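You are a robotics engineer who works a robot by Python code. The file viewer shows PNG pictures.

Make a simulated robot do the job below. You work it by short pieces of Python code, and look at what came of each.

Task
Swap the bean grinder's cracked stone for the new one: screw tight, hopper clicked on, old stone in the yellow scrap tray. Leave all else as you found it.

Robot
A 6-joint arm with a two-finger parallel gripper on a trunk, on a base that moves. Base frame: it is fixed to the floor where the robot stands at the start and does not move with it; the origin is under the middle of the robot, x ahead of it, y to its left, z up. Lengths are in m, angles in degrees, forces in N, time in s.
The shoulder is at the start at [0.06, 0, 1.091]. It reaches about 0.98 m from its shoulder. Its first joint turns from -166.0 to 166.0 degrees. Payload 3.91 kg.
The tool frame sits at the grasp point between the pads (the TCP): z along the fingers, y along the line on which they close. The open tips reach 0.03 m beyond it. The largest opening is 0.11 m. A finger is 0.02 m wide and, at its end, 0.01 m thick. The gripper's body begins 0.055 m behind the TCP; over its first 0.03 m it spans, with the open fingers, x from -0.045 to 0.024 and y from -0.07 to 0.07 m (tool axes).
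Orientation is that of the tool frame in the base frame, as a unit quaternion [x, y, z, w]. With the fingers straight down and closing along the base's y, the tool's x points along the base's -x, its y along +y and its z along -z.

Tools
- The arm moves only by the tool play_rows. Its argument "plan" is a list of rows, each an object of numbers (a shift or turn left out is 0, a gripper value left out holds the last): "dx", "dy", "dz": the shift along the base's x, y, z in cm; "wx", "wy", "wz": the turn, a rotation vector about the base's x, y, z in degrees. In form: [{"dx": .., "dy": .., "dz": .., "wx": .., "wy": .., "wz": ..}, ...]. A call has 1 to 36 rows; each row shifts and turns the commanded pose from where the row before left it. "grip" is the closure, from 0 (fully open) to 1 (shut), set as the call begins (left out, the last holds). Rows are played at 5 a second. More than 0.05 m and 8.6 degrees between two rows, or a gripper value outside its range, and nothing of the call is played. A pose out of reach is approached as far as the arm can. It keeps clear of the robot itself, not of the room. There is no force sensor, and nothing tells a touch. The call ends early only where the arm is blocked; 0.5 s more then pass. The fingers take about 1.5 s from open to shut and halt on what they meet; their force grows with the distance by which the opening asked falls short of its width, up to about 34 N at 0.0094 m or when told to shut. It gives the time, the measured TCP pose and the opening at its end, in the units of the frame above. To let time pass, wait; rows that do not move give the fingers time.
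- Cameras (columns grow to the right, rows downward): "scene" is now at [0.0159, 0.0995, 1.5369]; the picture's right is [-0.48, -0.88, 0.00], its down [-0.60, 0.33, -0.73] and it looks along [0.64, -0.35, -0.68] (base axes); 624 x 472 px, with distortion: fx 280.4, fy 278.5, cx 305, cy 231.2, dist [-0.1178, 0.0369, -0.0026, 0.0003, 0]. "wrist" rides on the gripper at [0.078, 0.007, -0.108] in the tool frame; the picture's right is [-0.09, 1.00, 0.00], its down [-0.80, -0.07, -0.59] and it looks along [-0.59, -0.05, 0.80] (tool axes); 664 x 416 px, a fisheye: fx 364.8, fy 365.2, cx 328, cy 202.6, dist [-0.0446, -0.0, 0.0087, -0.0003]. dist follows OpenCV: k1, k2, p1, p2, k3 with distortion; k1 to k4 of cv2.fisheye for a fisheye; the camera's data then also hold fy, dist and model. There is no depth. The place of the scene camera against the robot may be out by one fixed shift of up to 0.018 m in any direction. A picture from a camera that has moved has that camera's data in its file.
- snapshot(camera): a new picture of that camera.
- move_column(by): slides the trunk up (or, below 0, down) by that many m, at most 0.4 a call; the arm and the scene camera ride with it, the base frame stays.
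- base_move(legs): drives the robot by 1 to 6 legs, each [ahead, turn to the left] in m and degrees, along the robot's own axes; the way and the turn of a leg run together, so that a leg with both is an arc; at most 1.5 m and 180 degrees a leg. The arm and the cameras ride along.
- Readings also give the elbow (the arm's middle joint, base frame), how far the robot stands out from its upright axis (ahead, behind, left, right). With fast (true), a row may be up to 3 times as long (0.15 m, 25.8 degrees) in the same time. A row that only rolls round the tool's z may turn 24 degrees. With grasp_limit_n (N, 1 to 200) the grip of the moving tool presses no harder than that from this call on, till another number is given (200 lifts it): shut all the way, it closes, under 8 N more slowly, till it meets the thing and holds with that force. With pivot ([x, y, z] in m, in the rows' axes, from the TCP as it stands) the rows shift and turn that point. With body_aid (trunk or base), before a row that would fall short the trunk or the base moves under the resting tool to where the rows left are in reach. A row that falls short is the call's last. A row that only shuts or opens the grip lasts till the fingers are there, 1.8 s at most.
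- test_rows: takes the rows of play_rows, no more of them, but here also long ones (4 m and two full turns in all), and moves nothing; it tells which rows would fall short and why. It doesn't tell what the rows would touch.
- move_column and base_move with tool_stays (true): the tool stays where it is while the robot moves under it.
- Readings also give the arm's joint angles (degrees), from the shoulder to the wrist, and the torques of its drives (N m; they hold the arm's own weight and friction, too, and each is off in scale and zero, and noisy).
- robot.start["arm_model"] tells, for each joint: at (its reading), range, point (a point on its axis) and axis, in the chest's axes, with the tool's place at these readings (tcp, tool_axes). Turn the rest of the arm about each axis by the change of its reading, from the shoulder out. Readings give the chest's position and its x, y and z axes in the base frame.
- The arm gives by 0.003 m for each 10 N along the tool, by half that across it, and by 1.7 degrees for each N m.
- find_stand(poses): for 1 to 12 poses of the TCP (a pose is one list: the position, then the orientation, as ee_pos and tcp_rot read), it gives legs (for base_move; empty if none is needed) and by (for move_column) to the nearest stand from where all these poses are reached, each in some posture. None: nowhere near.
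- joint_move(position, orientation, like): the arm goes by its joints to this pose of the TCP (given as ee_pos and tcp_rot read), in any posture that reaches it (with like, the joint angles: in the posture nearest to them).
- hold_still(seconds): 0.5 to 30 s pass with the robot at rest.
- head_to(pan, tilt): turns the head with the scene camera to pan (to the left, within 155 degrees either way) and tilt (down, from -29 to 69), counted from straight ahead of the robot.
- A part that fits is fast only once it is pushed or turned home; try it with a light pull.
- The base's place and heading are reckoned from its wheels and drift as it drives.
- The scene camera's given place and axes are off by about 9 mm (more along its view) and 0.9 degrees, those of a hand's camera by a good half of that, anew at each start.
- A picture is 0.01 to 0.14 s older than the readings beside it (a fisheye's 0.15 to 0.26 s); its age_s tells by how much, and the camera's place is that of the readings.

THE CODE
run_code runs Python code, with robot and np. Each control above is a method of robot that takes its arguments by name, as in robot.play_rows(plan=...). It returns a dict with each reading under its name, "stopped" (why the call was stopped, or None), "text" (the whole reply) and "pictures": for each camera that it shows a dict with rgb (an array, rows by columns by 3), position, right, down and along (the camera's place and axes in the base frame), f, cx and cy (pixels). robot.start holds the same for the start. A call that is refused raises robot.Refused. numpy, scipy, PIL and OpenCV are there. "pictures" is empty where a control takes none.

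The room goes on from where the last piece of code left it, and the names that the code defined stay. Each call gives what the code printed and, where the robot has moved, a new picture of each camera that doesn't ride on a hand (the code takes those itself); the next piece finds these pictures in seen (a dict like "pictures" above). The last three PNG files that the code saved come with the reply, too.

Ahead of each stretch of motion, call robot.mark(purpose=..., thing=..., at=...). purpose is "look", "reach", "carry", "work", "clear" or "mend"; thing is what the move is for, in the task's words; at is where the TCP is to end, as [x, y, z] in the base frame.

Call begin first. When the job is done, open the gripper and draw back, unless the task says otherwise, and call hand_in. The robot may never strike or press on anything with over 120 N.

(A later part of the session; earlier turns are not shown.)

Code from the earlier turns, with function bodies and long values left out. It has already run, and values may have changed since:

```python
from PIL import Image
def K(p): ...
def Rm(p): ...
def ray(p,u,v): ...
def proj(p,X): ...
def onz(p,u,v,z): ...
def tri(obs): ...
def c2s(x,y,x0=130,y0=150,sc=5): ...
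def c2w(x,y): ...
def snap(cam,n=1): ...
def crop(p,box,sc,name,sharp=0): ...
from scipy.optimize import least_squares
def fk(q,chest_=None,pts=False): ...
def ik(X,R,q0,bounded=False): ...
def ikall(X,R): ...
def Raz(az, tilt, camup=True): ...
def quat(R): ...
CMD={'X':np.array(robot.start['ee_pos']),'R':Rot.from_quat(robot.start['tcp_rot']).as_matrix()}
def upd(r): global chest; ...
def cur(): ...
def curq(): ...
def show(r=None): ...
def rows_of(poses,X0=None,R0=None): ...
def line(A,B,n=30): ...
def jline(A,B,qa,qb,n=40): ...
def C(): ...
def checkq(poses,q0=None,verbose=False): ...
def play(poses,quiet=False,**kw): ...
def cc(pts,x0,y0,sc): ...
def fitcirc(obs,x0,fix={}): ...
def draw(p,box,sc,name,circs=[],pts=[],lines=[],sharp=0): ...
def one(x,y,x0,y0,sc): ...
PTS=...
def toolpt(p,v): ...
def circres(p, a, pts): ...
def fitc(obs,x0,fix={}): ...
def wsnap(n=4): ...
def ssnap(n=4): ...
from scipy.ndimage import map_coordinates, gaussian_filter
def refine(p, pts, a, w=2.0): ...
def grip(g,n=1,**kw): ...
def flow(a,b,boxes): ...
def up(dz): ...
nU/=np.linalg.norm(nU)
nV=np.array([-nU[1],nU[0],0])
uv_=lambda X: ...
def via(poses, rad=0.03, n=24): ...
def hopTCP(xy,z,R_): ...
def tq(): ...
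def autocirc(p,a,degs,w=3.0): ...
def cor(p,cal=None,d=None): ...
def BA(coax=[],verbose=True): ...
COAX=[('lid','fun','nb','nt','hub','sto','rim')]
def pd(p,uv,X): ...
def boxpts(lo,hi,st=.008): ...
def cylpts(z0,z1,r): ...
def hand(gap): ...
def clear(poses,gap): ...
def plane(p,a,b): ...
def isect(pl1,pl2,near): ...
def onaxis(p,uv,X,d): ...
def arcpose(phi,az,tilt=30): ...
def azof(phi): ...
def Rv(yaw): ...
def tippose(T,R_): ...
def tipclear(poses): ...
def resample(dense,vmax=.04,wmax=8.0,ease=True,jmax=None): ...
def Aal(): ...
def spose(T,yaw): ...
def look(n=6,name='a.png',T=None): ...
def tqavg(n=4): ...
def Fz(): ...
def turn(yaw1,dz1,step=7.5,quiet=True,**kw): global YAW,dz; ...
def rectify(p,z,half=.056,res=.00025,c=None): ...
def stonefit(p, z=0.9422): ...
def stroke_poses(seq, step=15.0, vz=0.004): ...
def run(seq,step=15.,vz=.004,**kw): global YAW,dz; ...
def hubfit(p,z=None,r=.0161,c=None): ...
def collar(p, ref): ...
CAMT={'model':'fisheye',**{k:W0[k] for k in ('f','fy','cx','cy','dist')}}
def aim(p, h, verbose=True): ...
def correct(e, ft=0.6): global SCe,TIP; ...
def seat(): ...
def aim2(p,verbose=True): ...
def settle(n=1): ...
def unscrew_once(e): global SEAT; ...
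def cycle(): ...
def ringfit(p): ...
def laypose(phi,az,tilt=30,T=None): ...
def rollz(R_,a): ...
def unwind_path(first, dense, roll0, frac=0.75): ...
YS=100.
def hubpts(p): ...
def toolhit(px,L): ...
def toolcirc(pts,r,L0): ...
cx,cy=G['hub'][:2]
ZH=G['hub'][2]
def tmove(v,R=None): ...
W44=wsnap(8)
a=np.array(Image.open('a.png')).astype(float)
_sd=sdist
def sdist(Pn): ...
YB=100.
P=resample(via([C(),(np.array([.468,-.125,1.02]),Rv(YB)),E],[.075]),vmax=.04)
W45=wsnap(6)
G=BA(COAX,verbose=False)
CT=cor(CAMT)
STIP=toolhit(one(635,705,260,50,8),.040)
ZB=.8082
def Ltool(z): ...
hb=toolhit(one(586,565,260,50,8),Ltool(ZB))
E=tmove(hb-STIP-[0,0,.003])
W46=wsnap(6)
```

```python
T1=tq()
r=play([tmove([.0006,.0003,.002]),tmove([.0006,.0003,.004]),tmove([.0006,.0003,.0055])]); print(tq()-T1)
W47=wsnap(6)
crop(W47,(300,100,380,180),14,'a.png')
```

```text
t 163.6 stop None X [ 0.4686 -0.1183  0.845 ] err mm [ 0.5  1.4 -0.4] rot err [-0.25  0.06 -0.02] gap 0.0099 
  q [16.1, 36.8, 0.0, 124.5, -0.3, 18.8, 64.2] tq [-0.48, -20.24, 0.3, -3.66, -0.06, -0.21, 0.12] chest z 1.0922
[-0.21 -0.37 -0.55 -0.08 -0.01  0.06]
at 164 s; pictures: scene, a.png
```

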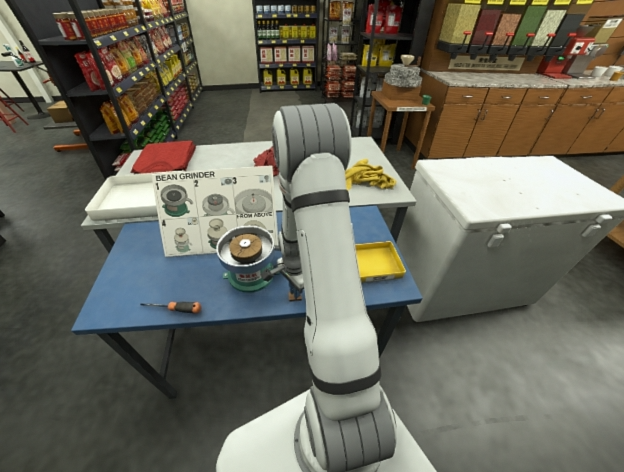

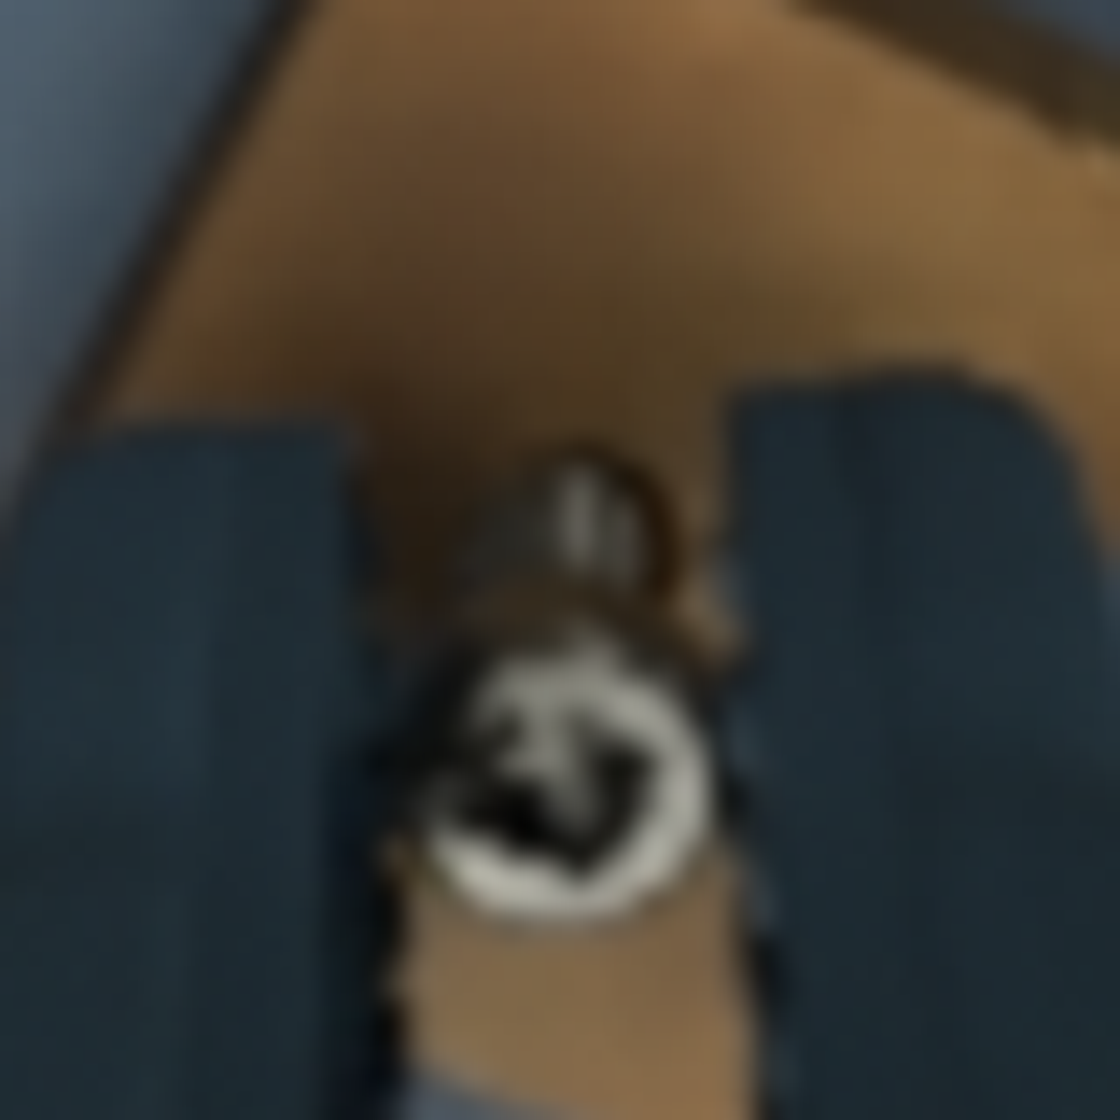

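```python
r=play([tmove([.0003,.0006,.0015]),tmove([.0003,.0006,.0035])]); print(tq()-T1)
for i in range(3):
    if (tq()-T1)[1]>.8: break
    r=play([tmove([0,0,.0015])]); print(tq()-T1)
W48=wsnap(6)
crop(W48,(300,100,380,180),14,'a.png')
```

```text
t 164.4 stop None X [ 0.4683 -0.1171  0.8427] err mm [-0.4  2.2  0.8] rot err [-0.25  0.06 -0.18] gap 0.0099 
  q [16.0, 37.3, 0.0, 124.3, -0.3, 18.4, 64.4] tq [-0.66, -20.19, 0.37, -3.51, -0.07, -0.18, 0.13] chest z 1.0922
[-0.39 -0.32 -0.4  -0.09  0.02  0.07]
t 164.8 stop None X [ 0.4675 -0.1163  0.8411] err mm [-1.2  3.   0.7] rot err [-0.25  0.06 -0.02] gap 0.0099 
  q [16.1, 37.4, 0.0, 124.5, -0.4, 18.1, 64.3] tq [-0.07, -20.28, 0.39, -3.19, 0.07, -0.2, 0.04] chest z 1.0922
[ 0.2  -0.41 -0.08  0.05  0.   -0.02]
t 165.1 stop None X [ 0.4674 -0.1162  0.8411] err mm [-1.3  3.1  2.2] rot err [-0.25  0.06 -0.02] gap 0.0099 
  q [16.1, 37.4, 0.0, 124.5, -0.3, 18.1, 64.3] tq [-0.29, -18.33, 0.38, -3.15, 0.12, -0.33, 0.04] chest z 1.0922
[-0.02  1.54 -0.04  0.1  -0.13 -0.02]
at 165 s; pictures: scene, a.png
```

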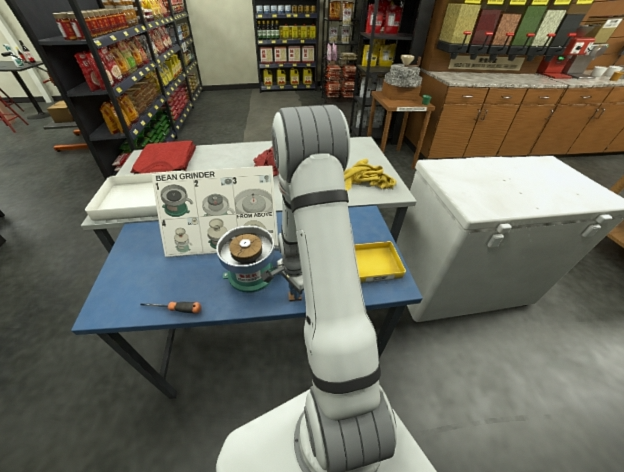

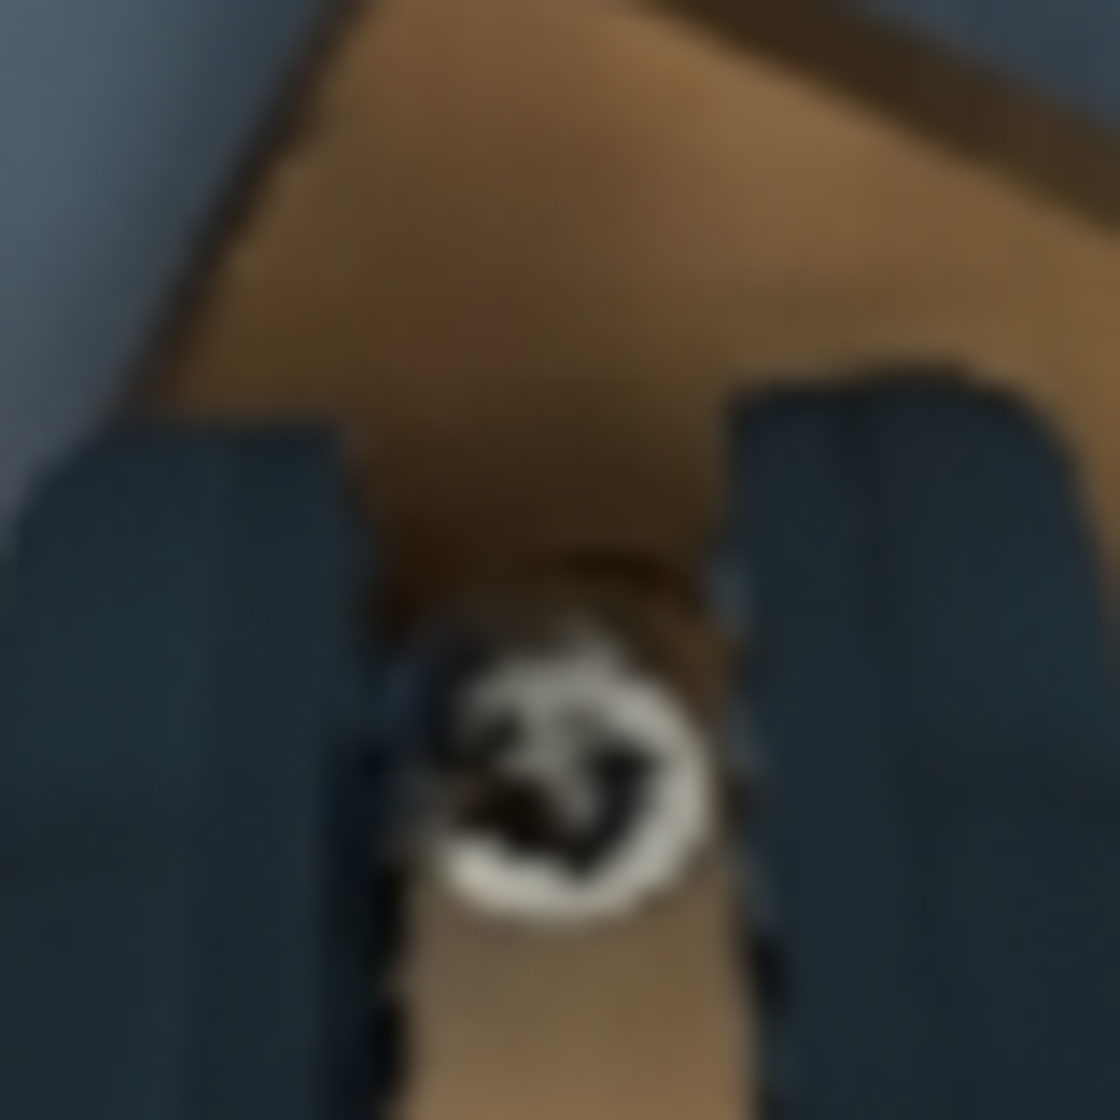

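```python
PARK=C()
robot.mark(purpose='clear',thing='screw',at=(PARK[0]+[0,0,.03]).tolist())
grip(.78,grasp_limit_n=200)
W49=wsnap(4)
crop(W49,(290,90,390,190),9,'a.png')
E=(np.array([cx,cy-.0018,1.0]),Rv(YS))
P=resample(via([C(),(PARK[0]+[0,0,.185],Rv(YS)),(E[0]+[0,0,.025],E[1]),E],[.07,.02]),vmax=.04); checkq(P); clear(P,.05)
robot.mark(purpose='reach',thing='old stone',at=[cx,cy,.974])
r=play(P[:2],quiet=True); W50=wsnap(4); crop(W50,(290,60,390,160),9,'b.png')
r=play(P[2:],grip=.52)
W51=wsnap(4)
draw({**CT,'rgb':W51['rgb']},(200,0,520,260),4,'c.png',circs=[[0,0,Ltool(ZH),.016]])
```

```text
t 165.9 stop None X [ 0.4687 -0.1179  0.8415] err mm [0.  1.4 2.6] rot err [-0.07 -0.09 -0.18] gap 0.0237 
  q [16.1, 37.5, 0.0, 124.4, 0.1, 18.1, 63.9] tq [0.57, -16.99, 0.34, -1.4, -0.17, 0.4, 0.05] chest z 1.0922
n 11 joint margin 22.5 ik err 0.0 max step [3.2 5.2 6.5 0.  6.1 3.2] end [ 3.1 33.1 95.5 -0.  51.3 76.9]
{'table': (0.0236, 'fing', 0), 'grinder': (0.024, 'fing', 10), 'hopper': (0.052, 'palm', 0), 'card': (0.1519, 'fing', 10), 'spout': (0.0347, 'palm', 0)}
t 168.9 stop None X [ 0.6209 -0.0252  0.9991] err mm [-0.7  4.  -0.9] rot err [-0.25  0.06 -0.02] gap 0.0528 
  q [2.7, 33.1, 0.0, 95.5, -0.1, 51.5, 77.5] tq [0.06, -23.72, 0.3, -6.74, 0.1, -0.2, 0.04] chest z 1.0922
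at 169 s; pictures: scene, a.png, b.png, c.png
```

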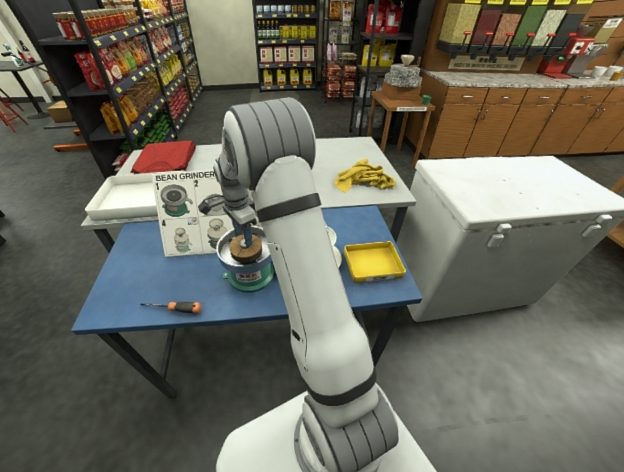

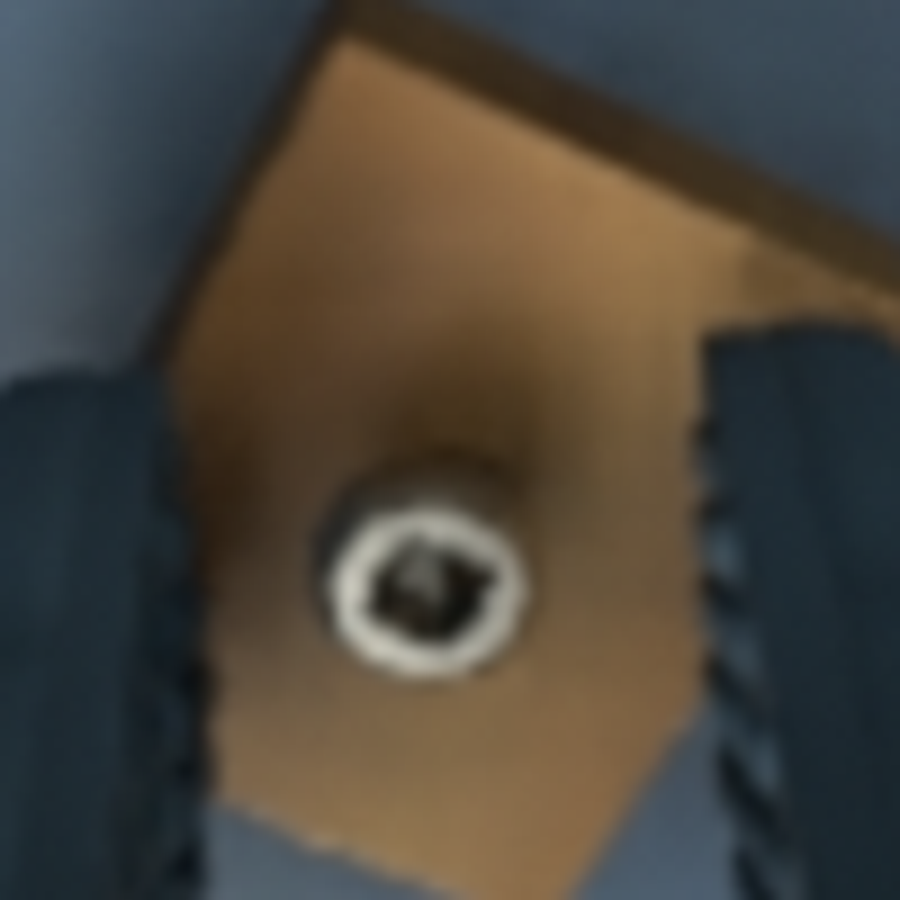

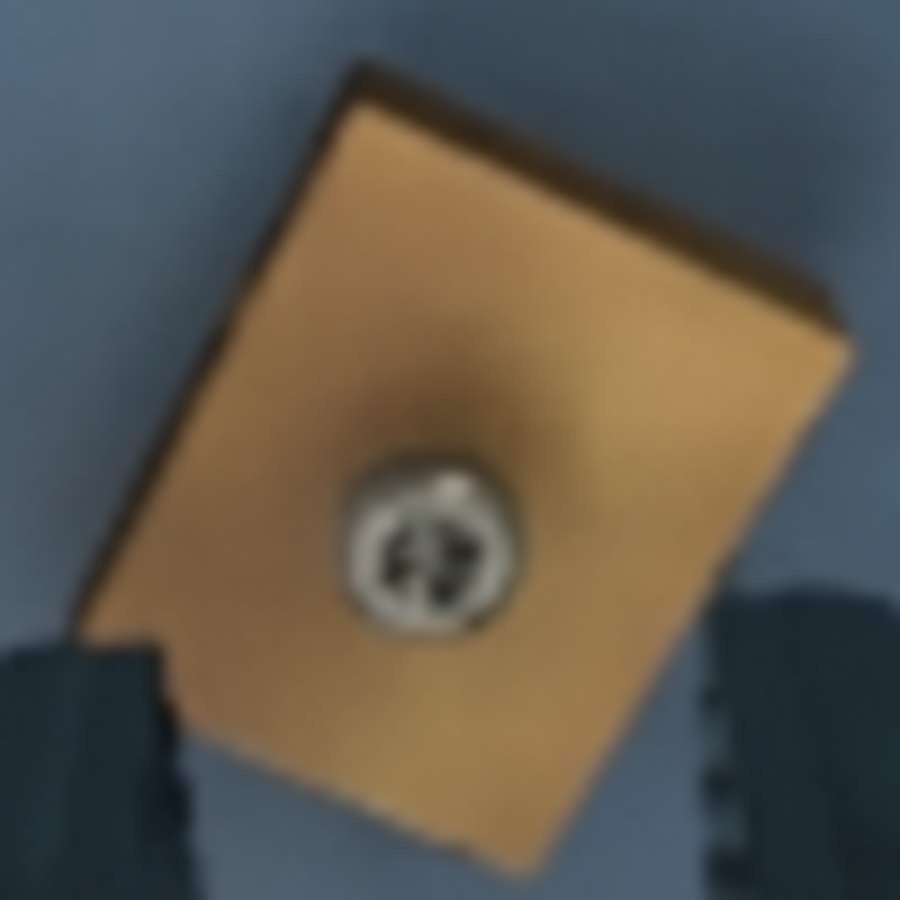

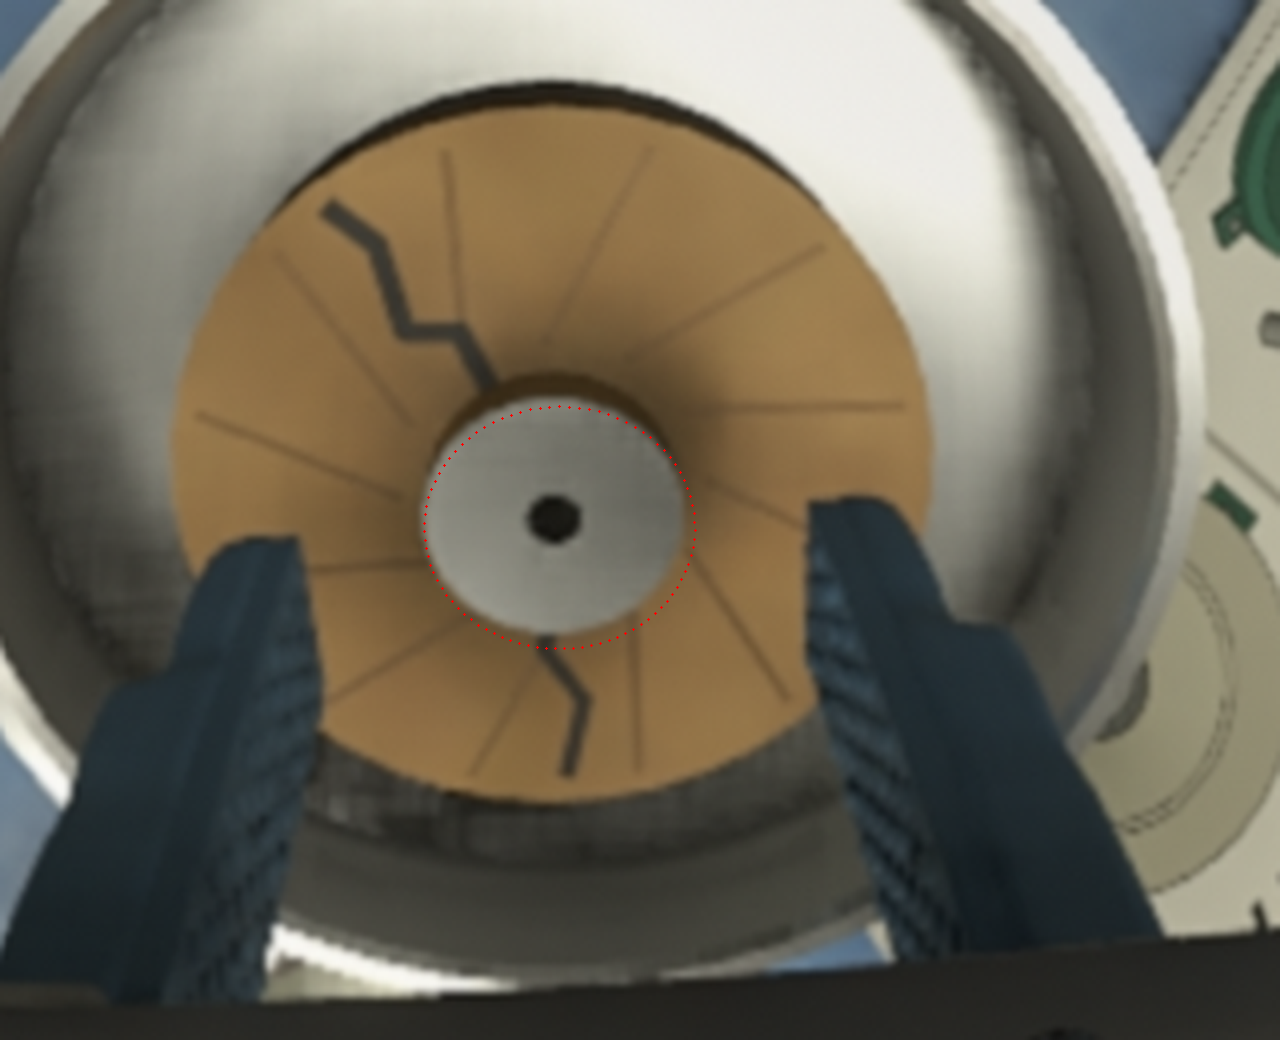

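```python
def hubtool(p,L,sectors=None,r=.016,w=4.):
    a=np.array([0,0,L,r]); sec=np.arange(0,360,15) if sectors is None else sectors
    for it in range(3):
        th=np.radians(sec); uv=proj(CT,np.c_[a[0]+r*np.cos(th),a[1]+r*np.sin(th),np.full(len(th),a[2])]); c0=proj(CT,a[:3])[0]; g=p['rgb'].astype(float); pts=[]
        for u in uv:
            n=(u-c0)/np.linalg.norm(u-c0); s=np.arange(-w,w+.01,.1); xy=u+s[:,None]*n
            pr=np.array([map_coordinates(g[...,c],[xy[:,1],xy[:,0]],order=3) for c in range(3)]).T
            d=np.linalg.norm(pr[10:]-pr[:-10],axis=1); pts.append(u+n*s[5:-5][np.argmax(d)])
        s=least_squares(lambda v:circres(CT,[v[0],v[1],v[2],r],pts),a[:3],x_scale=.002,loss='soft_l1',f_scale=.4); a[:3]=s.x; w=2.5
    return a[:3],float(np.sqrt(np.mean(s.fun**2)))
hh,rms=hubtool(W51,.048);print(hh,rms)
E=tmove([hh[0],hh[1],hh[2]-.0012-.0222])
r=play(resample(line(C(),E),vmax=.009))
grip(1.0)
W52=wsnap(4); OLDGRASP=C(); OLDGRASPm=cur(); T1=tq()
robot.mark(purpose='work',thing='old stone',at=(E[0]+[0,0,.04]).tolist())
r=play(resample(line(C(),up(.006)),vmax=.002,ease=False)); print(tq()-T1)
W53=wsnap(4)
Image.fromarray(np.hstack([np.array(Image.fromarray(w['rgb']).crop((200,0,480,260)).resize((840,780),Image.LANCZOS)) for w in (W52,W53)])).save('a.png')
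```

```text
[-0.001  -0.0008  0.053 ] 0.18958016697955773
t 170.3 stop None X [ 0.6206 -0.0296  0.9705] err mm [-0.5  0.8  0.1] rot err [-0.16 -0.01 -0.02] gap 0.0527 
  q [2.9, 35.1, 0.0, 96.9, -0.1, 47.9, 77.1] tq [0.54, -21.43, 0.32, -5.67, -0.05, -0.24, 0.07] chest z 1.0922
t 171.3 stop None X [ 0.622  -0.0299  0.9723] err mm [0.9 0.5 1.9] rot err [ 0.01 -0.16  0.14] gap 0.031 
  q [3.0, 35.2, 0.0, 96.8, 0.0, 48.0, 77.0] tq [-0.1, -21.73, 0.33, -4.47, -0.02, 0.27, 0.07] chest z 1.0922
t 172.5 stop None X [ 0.622  -0.0289  0.9747] err mm [ 0.9  1.5 -1.7] rot err [-0.07 -0.09  0.14] gap 0.0311 
  q [2.9, 34.8, 0.0, 96.8, -0.1, 48.2, 77.1] tq [-1.25, -25.61, 0.44, -6.99, 0.16, 0.6, 0.14] chest z 1.0922
[-1.15 -3.88 -2.52  0.18  0.33  0.07]
at 173 s; pictures: scene, a.png
```

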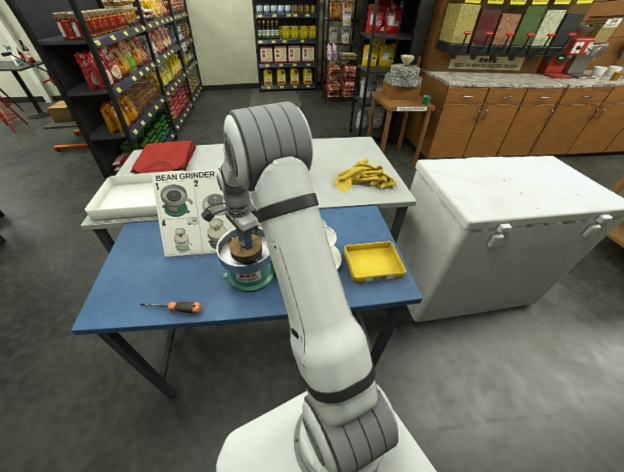

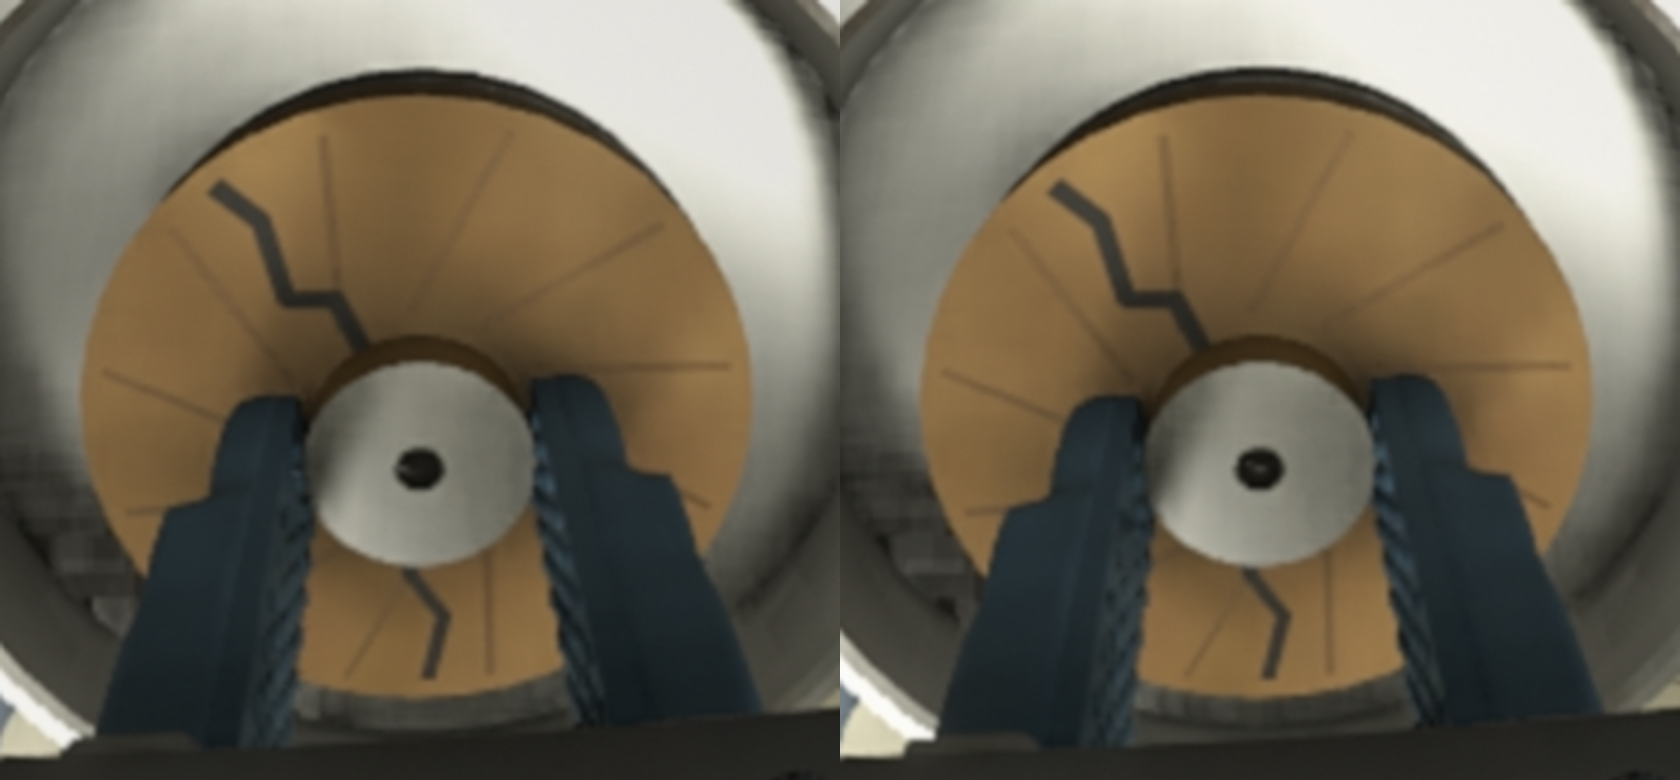

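```python
r=play(resample(line(C(),up(.008)),vmax=.003,ease=False)); print(tq()-T1)
W54=wsnap(3)
flow(W52,W54,{'stone':(260,40,330,110),'rim':(455,0,520,60)})
if abs((cur()[0]-CMD['X'])[2])<.004:
    r=play(resample(line(C(),up(.04)),vmax=.012))
W55=wsnap(3);S55=ssnap(4)
crop(W55,(140,0,560,260),3,'a.png');crop(S55,(205,200,295,295),11,'b.png')
```

```text
t 173.4 stop None X [ 0.6211 -0.0287  0.9835] err mm [ 0.   1.7 -0.9] rot err [-0.07 -0.09  0.14] gap 0.0311 
  q [2.9, 34.2, 0.0, 96.5, -0.1, 49.2, 77.1] tq [-1.16, -25.3, 0.35, -6.46, 0.12, 0.63, 0.14] chest z 1.0922
[-1.06 -3.57 -1.99  0.14  0.36  0.07]
stone [-0.17 -0.15] 0.994
rim [-6.37  0.76] 0.981
t 174.9 stop None X [ 0.6211 -0.0286  1.0234] err mm [ 0.   1.8 -1. ] rot err [-0.   -0.    0.14] gap 0.0311 
  q [2.9, 31.1, 0.0, 94.5, 0.0, 54.4, 77.1] tq [-0.3, -23.95, 0.33, -8.21, 0.02, -0.05, 0.06] chest z 1.0922
at 175 s; pictures: scene, a.png, b.png
```

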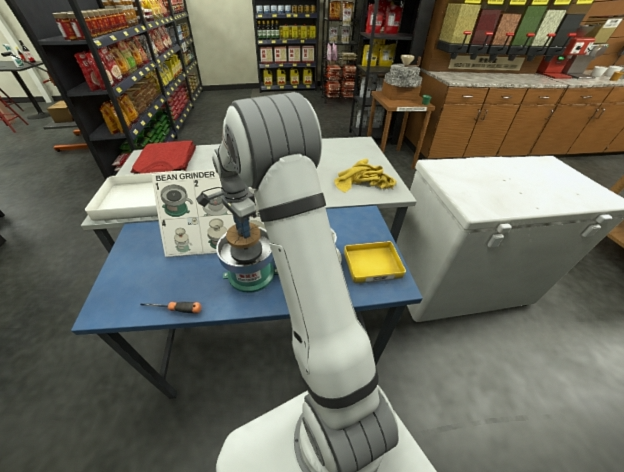

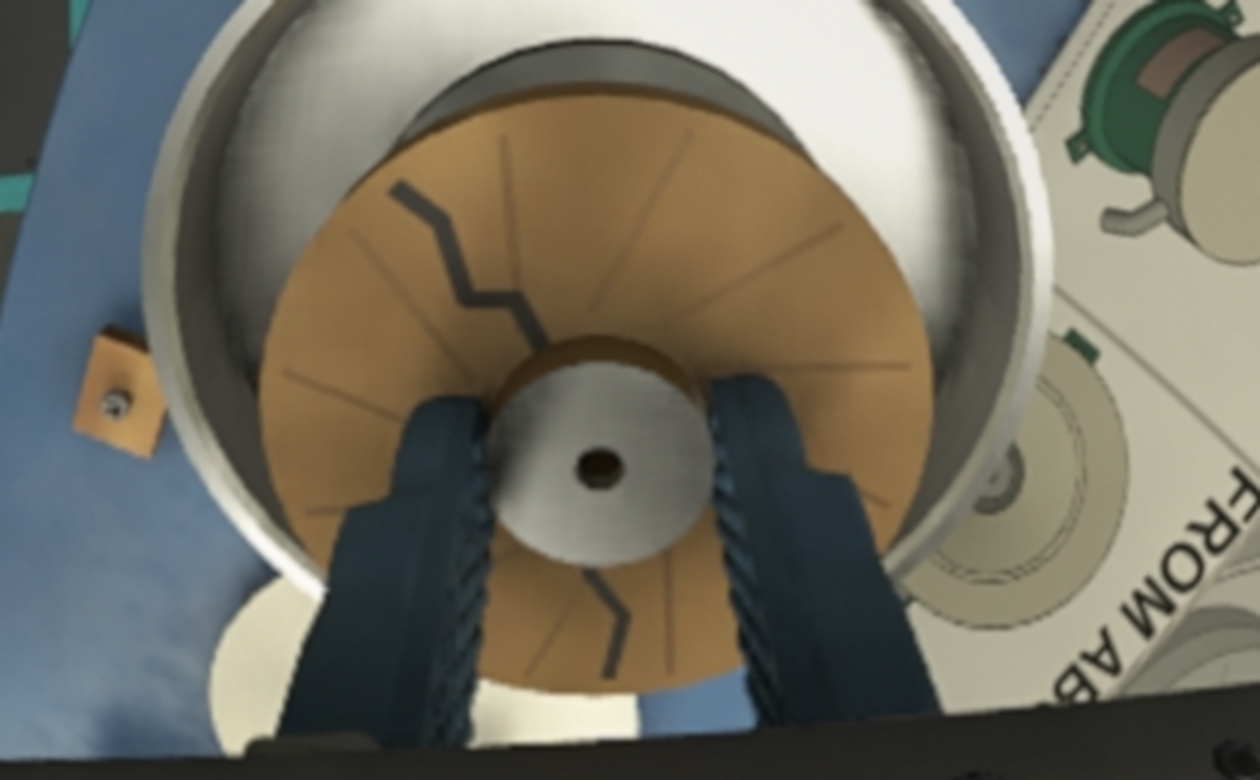

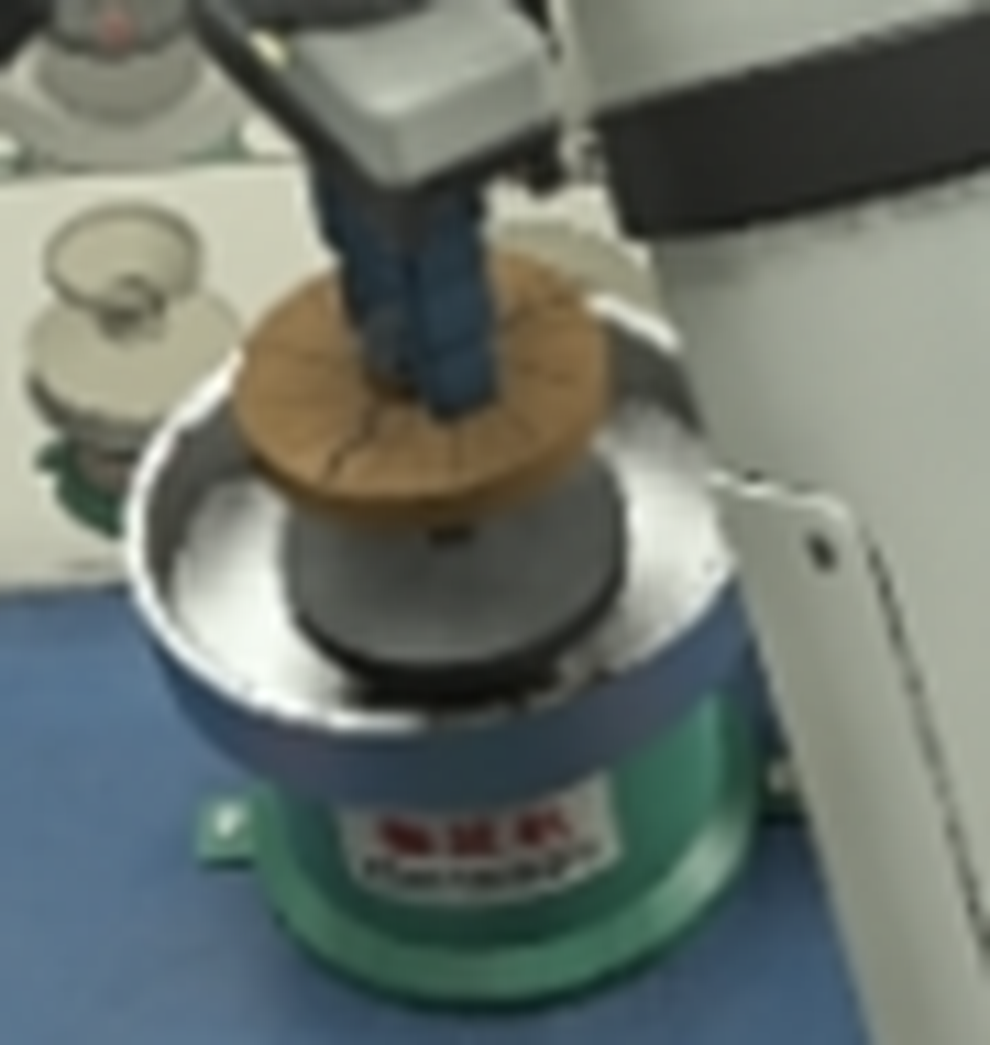

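```python
TR=nU*.583+nV*-.222; Rt_=Rv(YS)
E=(np.array([TR[0],TR[1],.856]),Rt_)
dirn=np.r_[TR[:2]-CMD['X'][:2],0];dirn/=np.linalg.norm(dirn)
robot.mark(purpose='carry',thing='old stone',at=[TR[0],TR[1],.847])
r=play(resample(line(C(),(CMD['X']+dirn*.058,Rt_)),vmax=.03,ease=False),quiet=True)
W56=wsnap(6); crop(W56,(280,0,480,140),6,'a.png')
P=resample(via([C(),(np.array([TR[0],TR[1],1.01]),Rt_),E],[.09]),vmax=.045); checkq(P); clear(P,.05)
stone_pts=np.array([[.05*np.cos(t),.05*np.sin(t),z] for t in np.linspace(0,6.28,36) for z in (.03,.045)])
def heldclear(poses,pp):
    best={}
    for i,(X,R) in enumerate(poses):
        for o,d in sdist(pp@R.T+X).items():
            if d.min()<best.get(o,(9,))[0]: best[o]=(round(float(d.min()),4),i)
    print('held',best)
heldclear(P,stone_pts)
r=play(P)
W57=wsnap(3);S57=ssnap(6)
crop(W57,(0,0,664,416),2,'b.png');crop(S57,(212,220,292,295),14,'c.png',.5)
```

```text
n 13 joint margin 45.7 ik err 0.0 max step [4.8 4.1 2.4 0.  4.6 4.8] end [46.5 48.4 93.6 -0.  38.  33.5]
{'table': (0.027, 'fing', 12), 'grinder': (0.0466, 'fing', 1), 'hopper': (0.0694, 'cam', 12), 'card': (0.1638, 'fing', 1), 'spout': (0.0613, 'fing', 1)}
held {'table': (0.012, 12), 'grinder': (0.0316, 1), 'hopper': (0.0559, 6), 'card': (0.1437, 1), 'spout': (0.0444, 2)}
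t 178.9 stop None X [ 0.4596 -0.4185  0.8563] err mm [-1.2  2.   0.3] rot err [-0.   -0.    0.14] gap 0.0311 
  q [46.3, 48.0, 0.0, 94.3, 0.0, 37.7, 33.7] tq [-0.48, -28.17, 0.36, -6.14, 0.05, -0.04, 0.08] chest z 1.0922
at 179 s; pictures: scene, a.png, b.png, c.png
```

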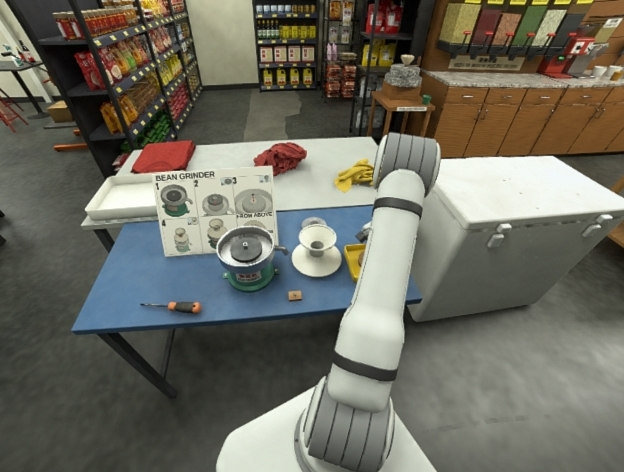

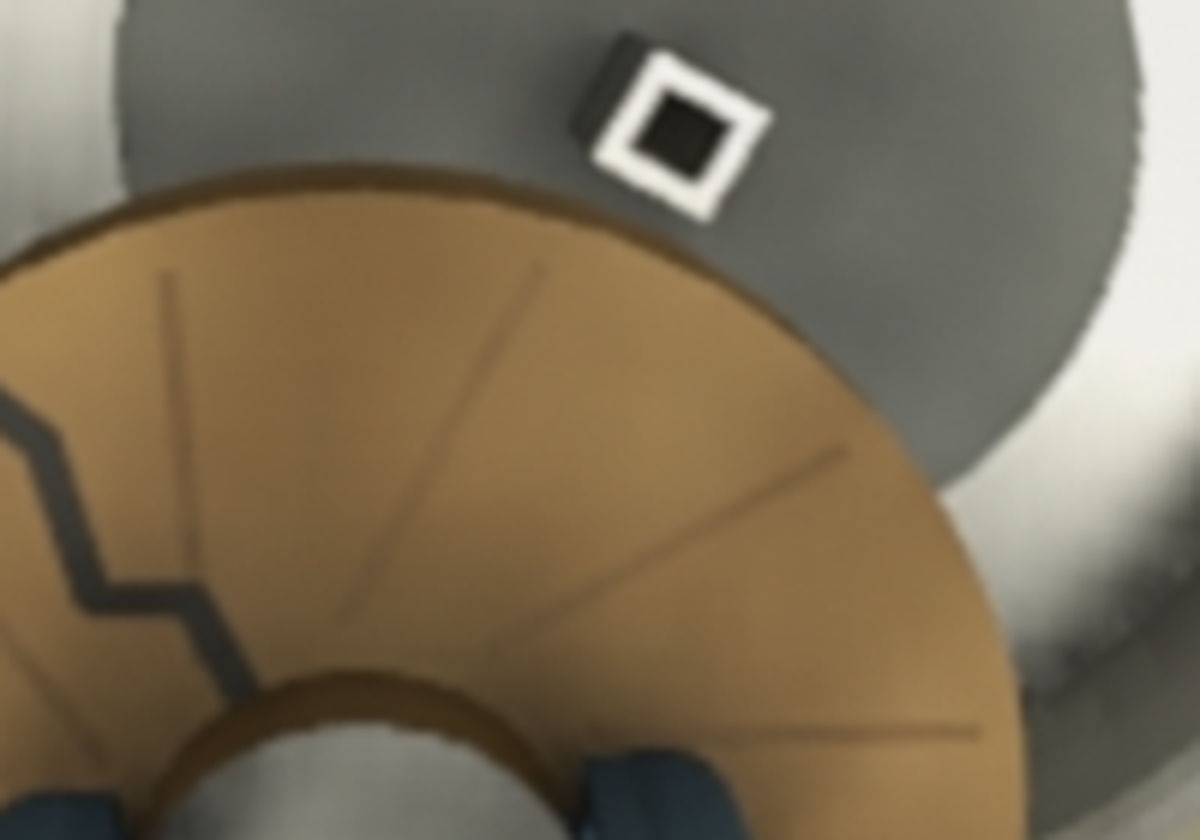

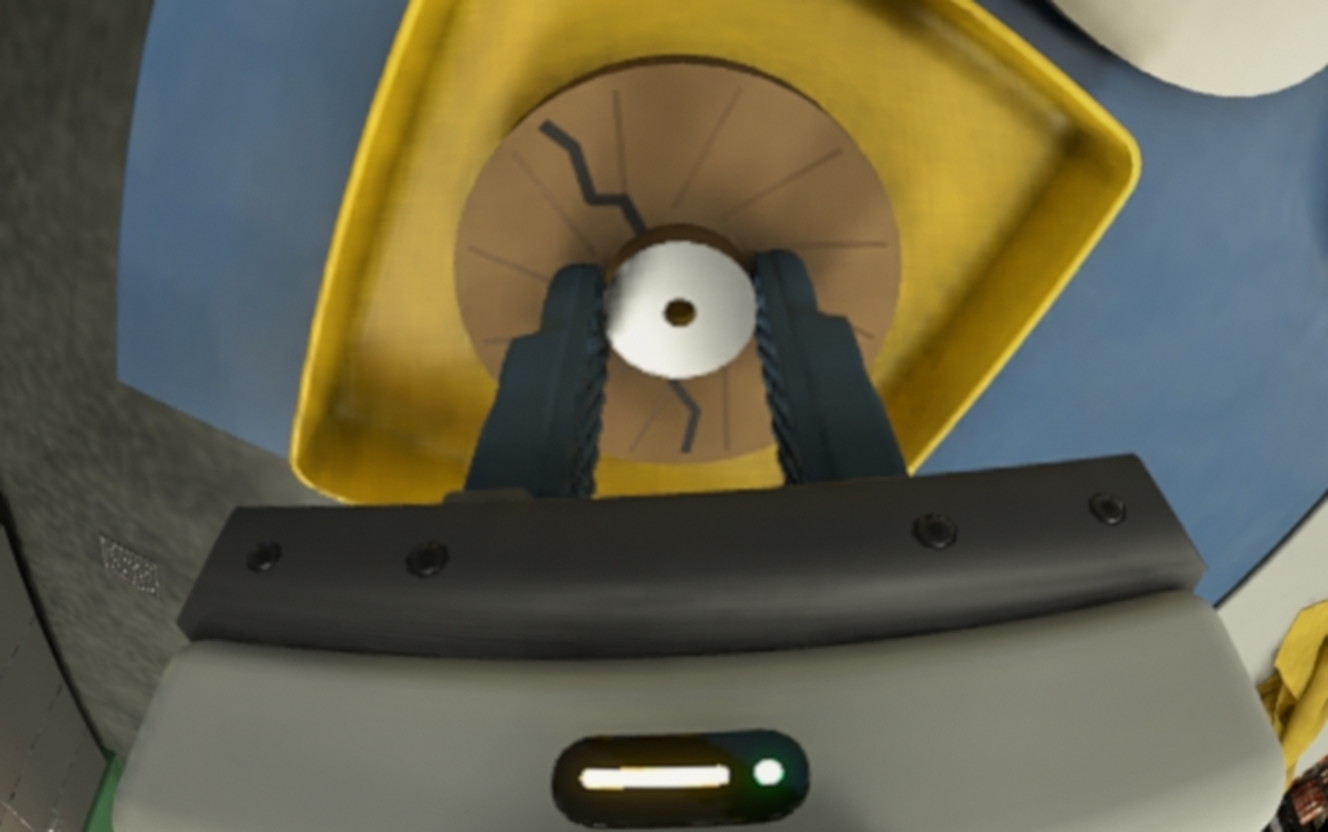

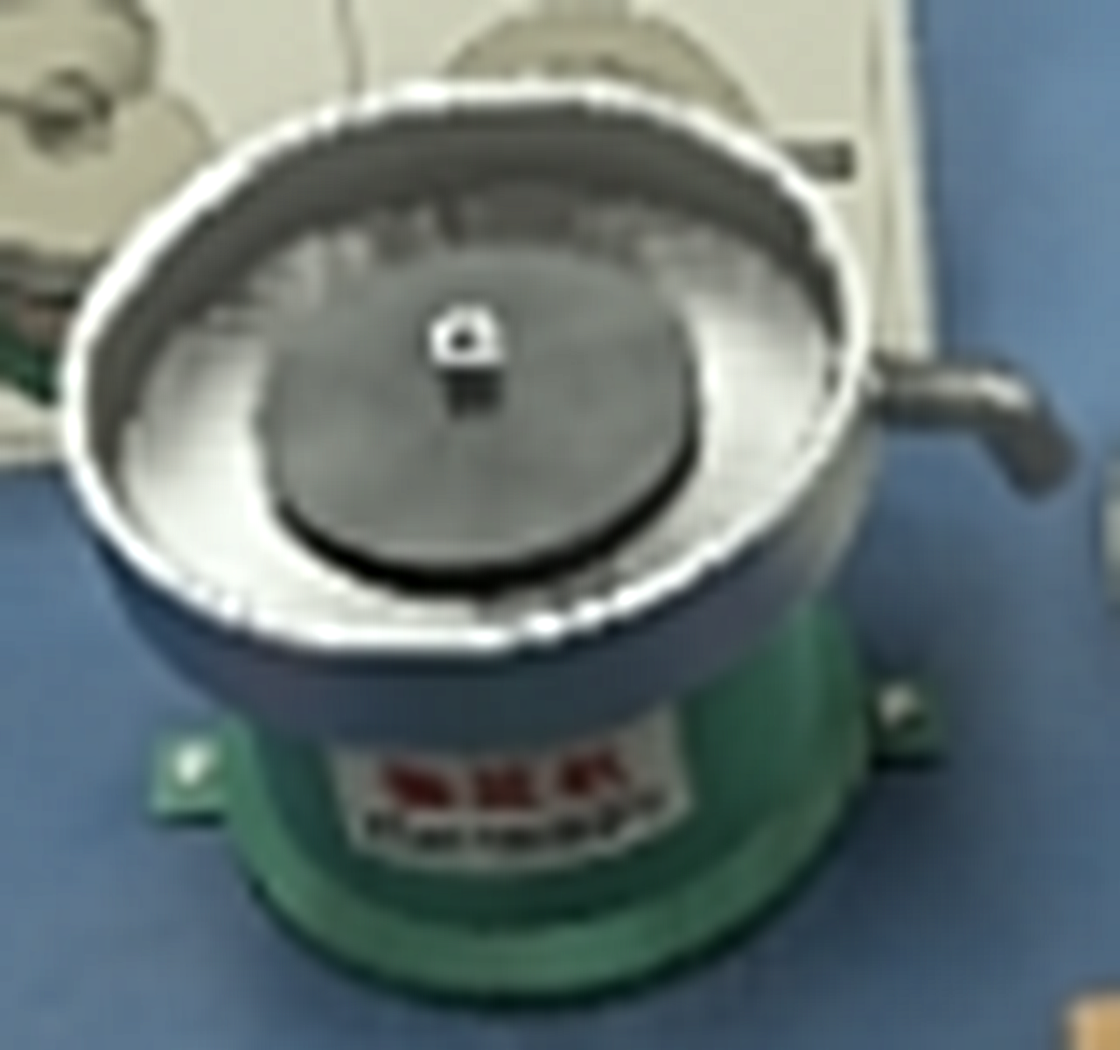

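```python
T1=tq()
r=play([up(-.003),up(-.006),up(-.008)]); print(tq()-T1)
for i in range(5):
    if (tq()-T1)[1]>1.3: break
    r=play([up(-.002)]); print(tq()-T1)
sq=[onz(cor(W56),*one(*u,280,0,6),.9455) for u in [(656,48),(773,115),(708,224),(592,156)]]
print(sq,np.mean(sq,0),[ (round(np.linalg.norm(sq[i]-sq[i-1]),4),round(np.degrees(np.arctan2(*(sq[i]-sq[i-1])[1::-1]))%90,1)) for i in range(4)])
```

```text
t 179.8 stop None X [ 0.4604 -0.4179  0.8487] err mm [-0.4  2.6  0.7] rot err [-0.   -0.    0.14] gap 0.0311 
  q [46.3, 48.8, 0.0, 94.2, 0.0, 37.0, 33.7] tq [-0.67, -27.41, 0.41, -6.59, -0.01, 0.01, 0.11] chest z 1.0922
[-0.19  0.76 -0.45 -0.06  0.05  0.03]
t 180.2 stop None X [ 0.4598 -0.4182  0.848 ] err mm [-1.   2.3  2. ] rot err [-0.   -0.    0.14] gap 0.0311 
  q [46.4, 48.9, 0.0, 94.1, 0.1, 37.0, 33.6] tq [-0.24, -24.86, 0.32, -5.83, -0.24, -0.3, 0.09] chest z 1.0923
[ 0.24  3.31  0.31 -0.29 -0.26  0.01]
[array([ 0.6193, -0.024 ,  0.9455]), array([ 0.6301, -0.0283,  0.9455]), array([ 0.6259, -0.0392,  0.9455]), array([ 0.6151, -0.0346,  0.9455])] [ 0.6226 -0.0315  0.9455] [(np.float64(0.0114), np.float64(68.5)), (np.float64(0.0117), np.float64(68.1)), (np.float64(0.0117), np.float64(68.9)), (np.float64(0.0118), np.float64(66.7))]
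at 180 s; pictures: scene
```

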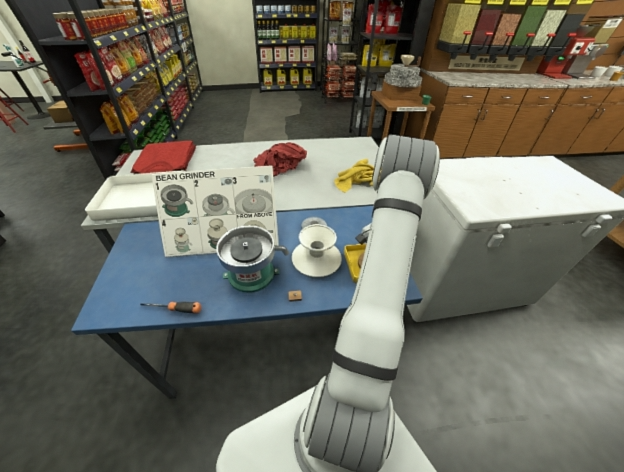

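```python
NS=np.array([.7273,-.3354,.824])
robot.mark(purpose='clear',thing='old stone',at=(CMD['X']+[0,0,.1]).tolist())
grip(.52)
E=(np.array([NS[0],NS[1]-.002,.875]),Rv(YS))
P=resample(via([C(),(CMD['X']+[0,0,.09],Rv(YS)),(np.array([.68,-.40,.945]),Rv(YS)),E],[.06,.07]),vmax=.045); checkq(P); clear(P,.053)
robot.mark(purpose='reach',thing='new stone',at=[NS[0],NS[1],.846])
r=play(P)
W58=wsnap(6)
draw({**CT,'rgb':W58['rgb']},(200,0,520,260),4,'a.png',circs=[[0,0,Ltool(.824),.0156]])
```

```text
t 181.0 stop None X [ 0.4601 -0.4186  0.8479] err mm [-0.7  1.9  1.9] rot err [-0.   -0.    0.14] gap 0.0528 
  q [46.4, 49.0, 0.0, 93.9, 0.0, 37.1, 33.7] tq [-0.27, -23.21, 0.34, -4.04, -0.12, -0.16, 0.11] chest z 1.0922
n 11 joint margin 38.4 ik err 0.0 max step [ 2.8  5.5 10.2  0.   5.1  2.8] end [26.9 71.5 40.4 -0.  68.  53.1]
{'table': (0.0318, 'fing', 0), 'grinder': (0.1312, 'cam', 10), 'hopper': (0.0462, 'palm', 10), 'card': (0.0426, 'cam', 10), 'spout': (0.1509, 'cam', 10)}
t 183.7 stop None X [ 0.7274 -0.335   0.8751] err mm [0.1 2.4 0.1] rot err [-0.   -0.    0.14] gap 0.053 
  q [26.7, 71.0, 0.0, 41.4, 0.0, 67.6, 53.3] tq [-0.12, -32.84, 0.44, -7.6, 0.11, -0.21, 0.05] chest z 1.0922
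at 184 s; pictures: scene, a.png
```

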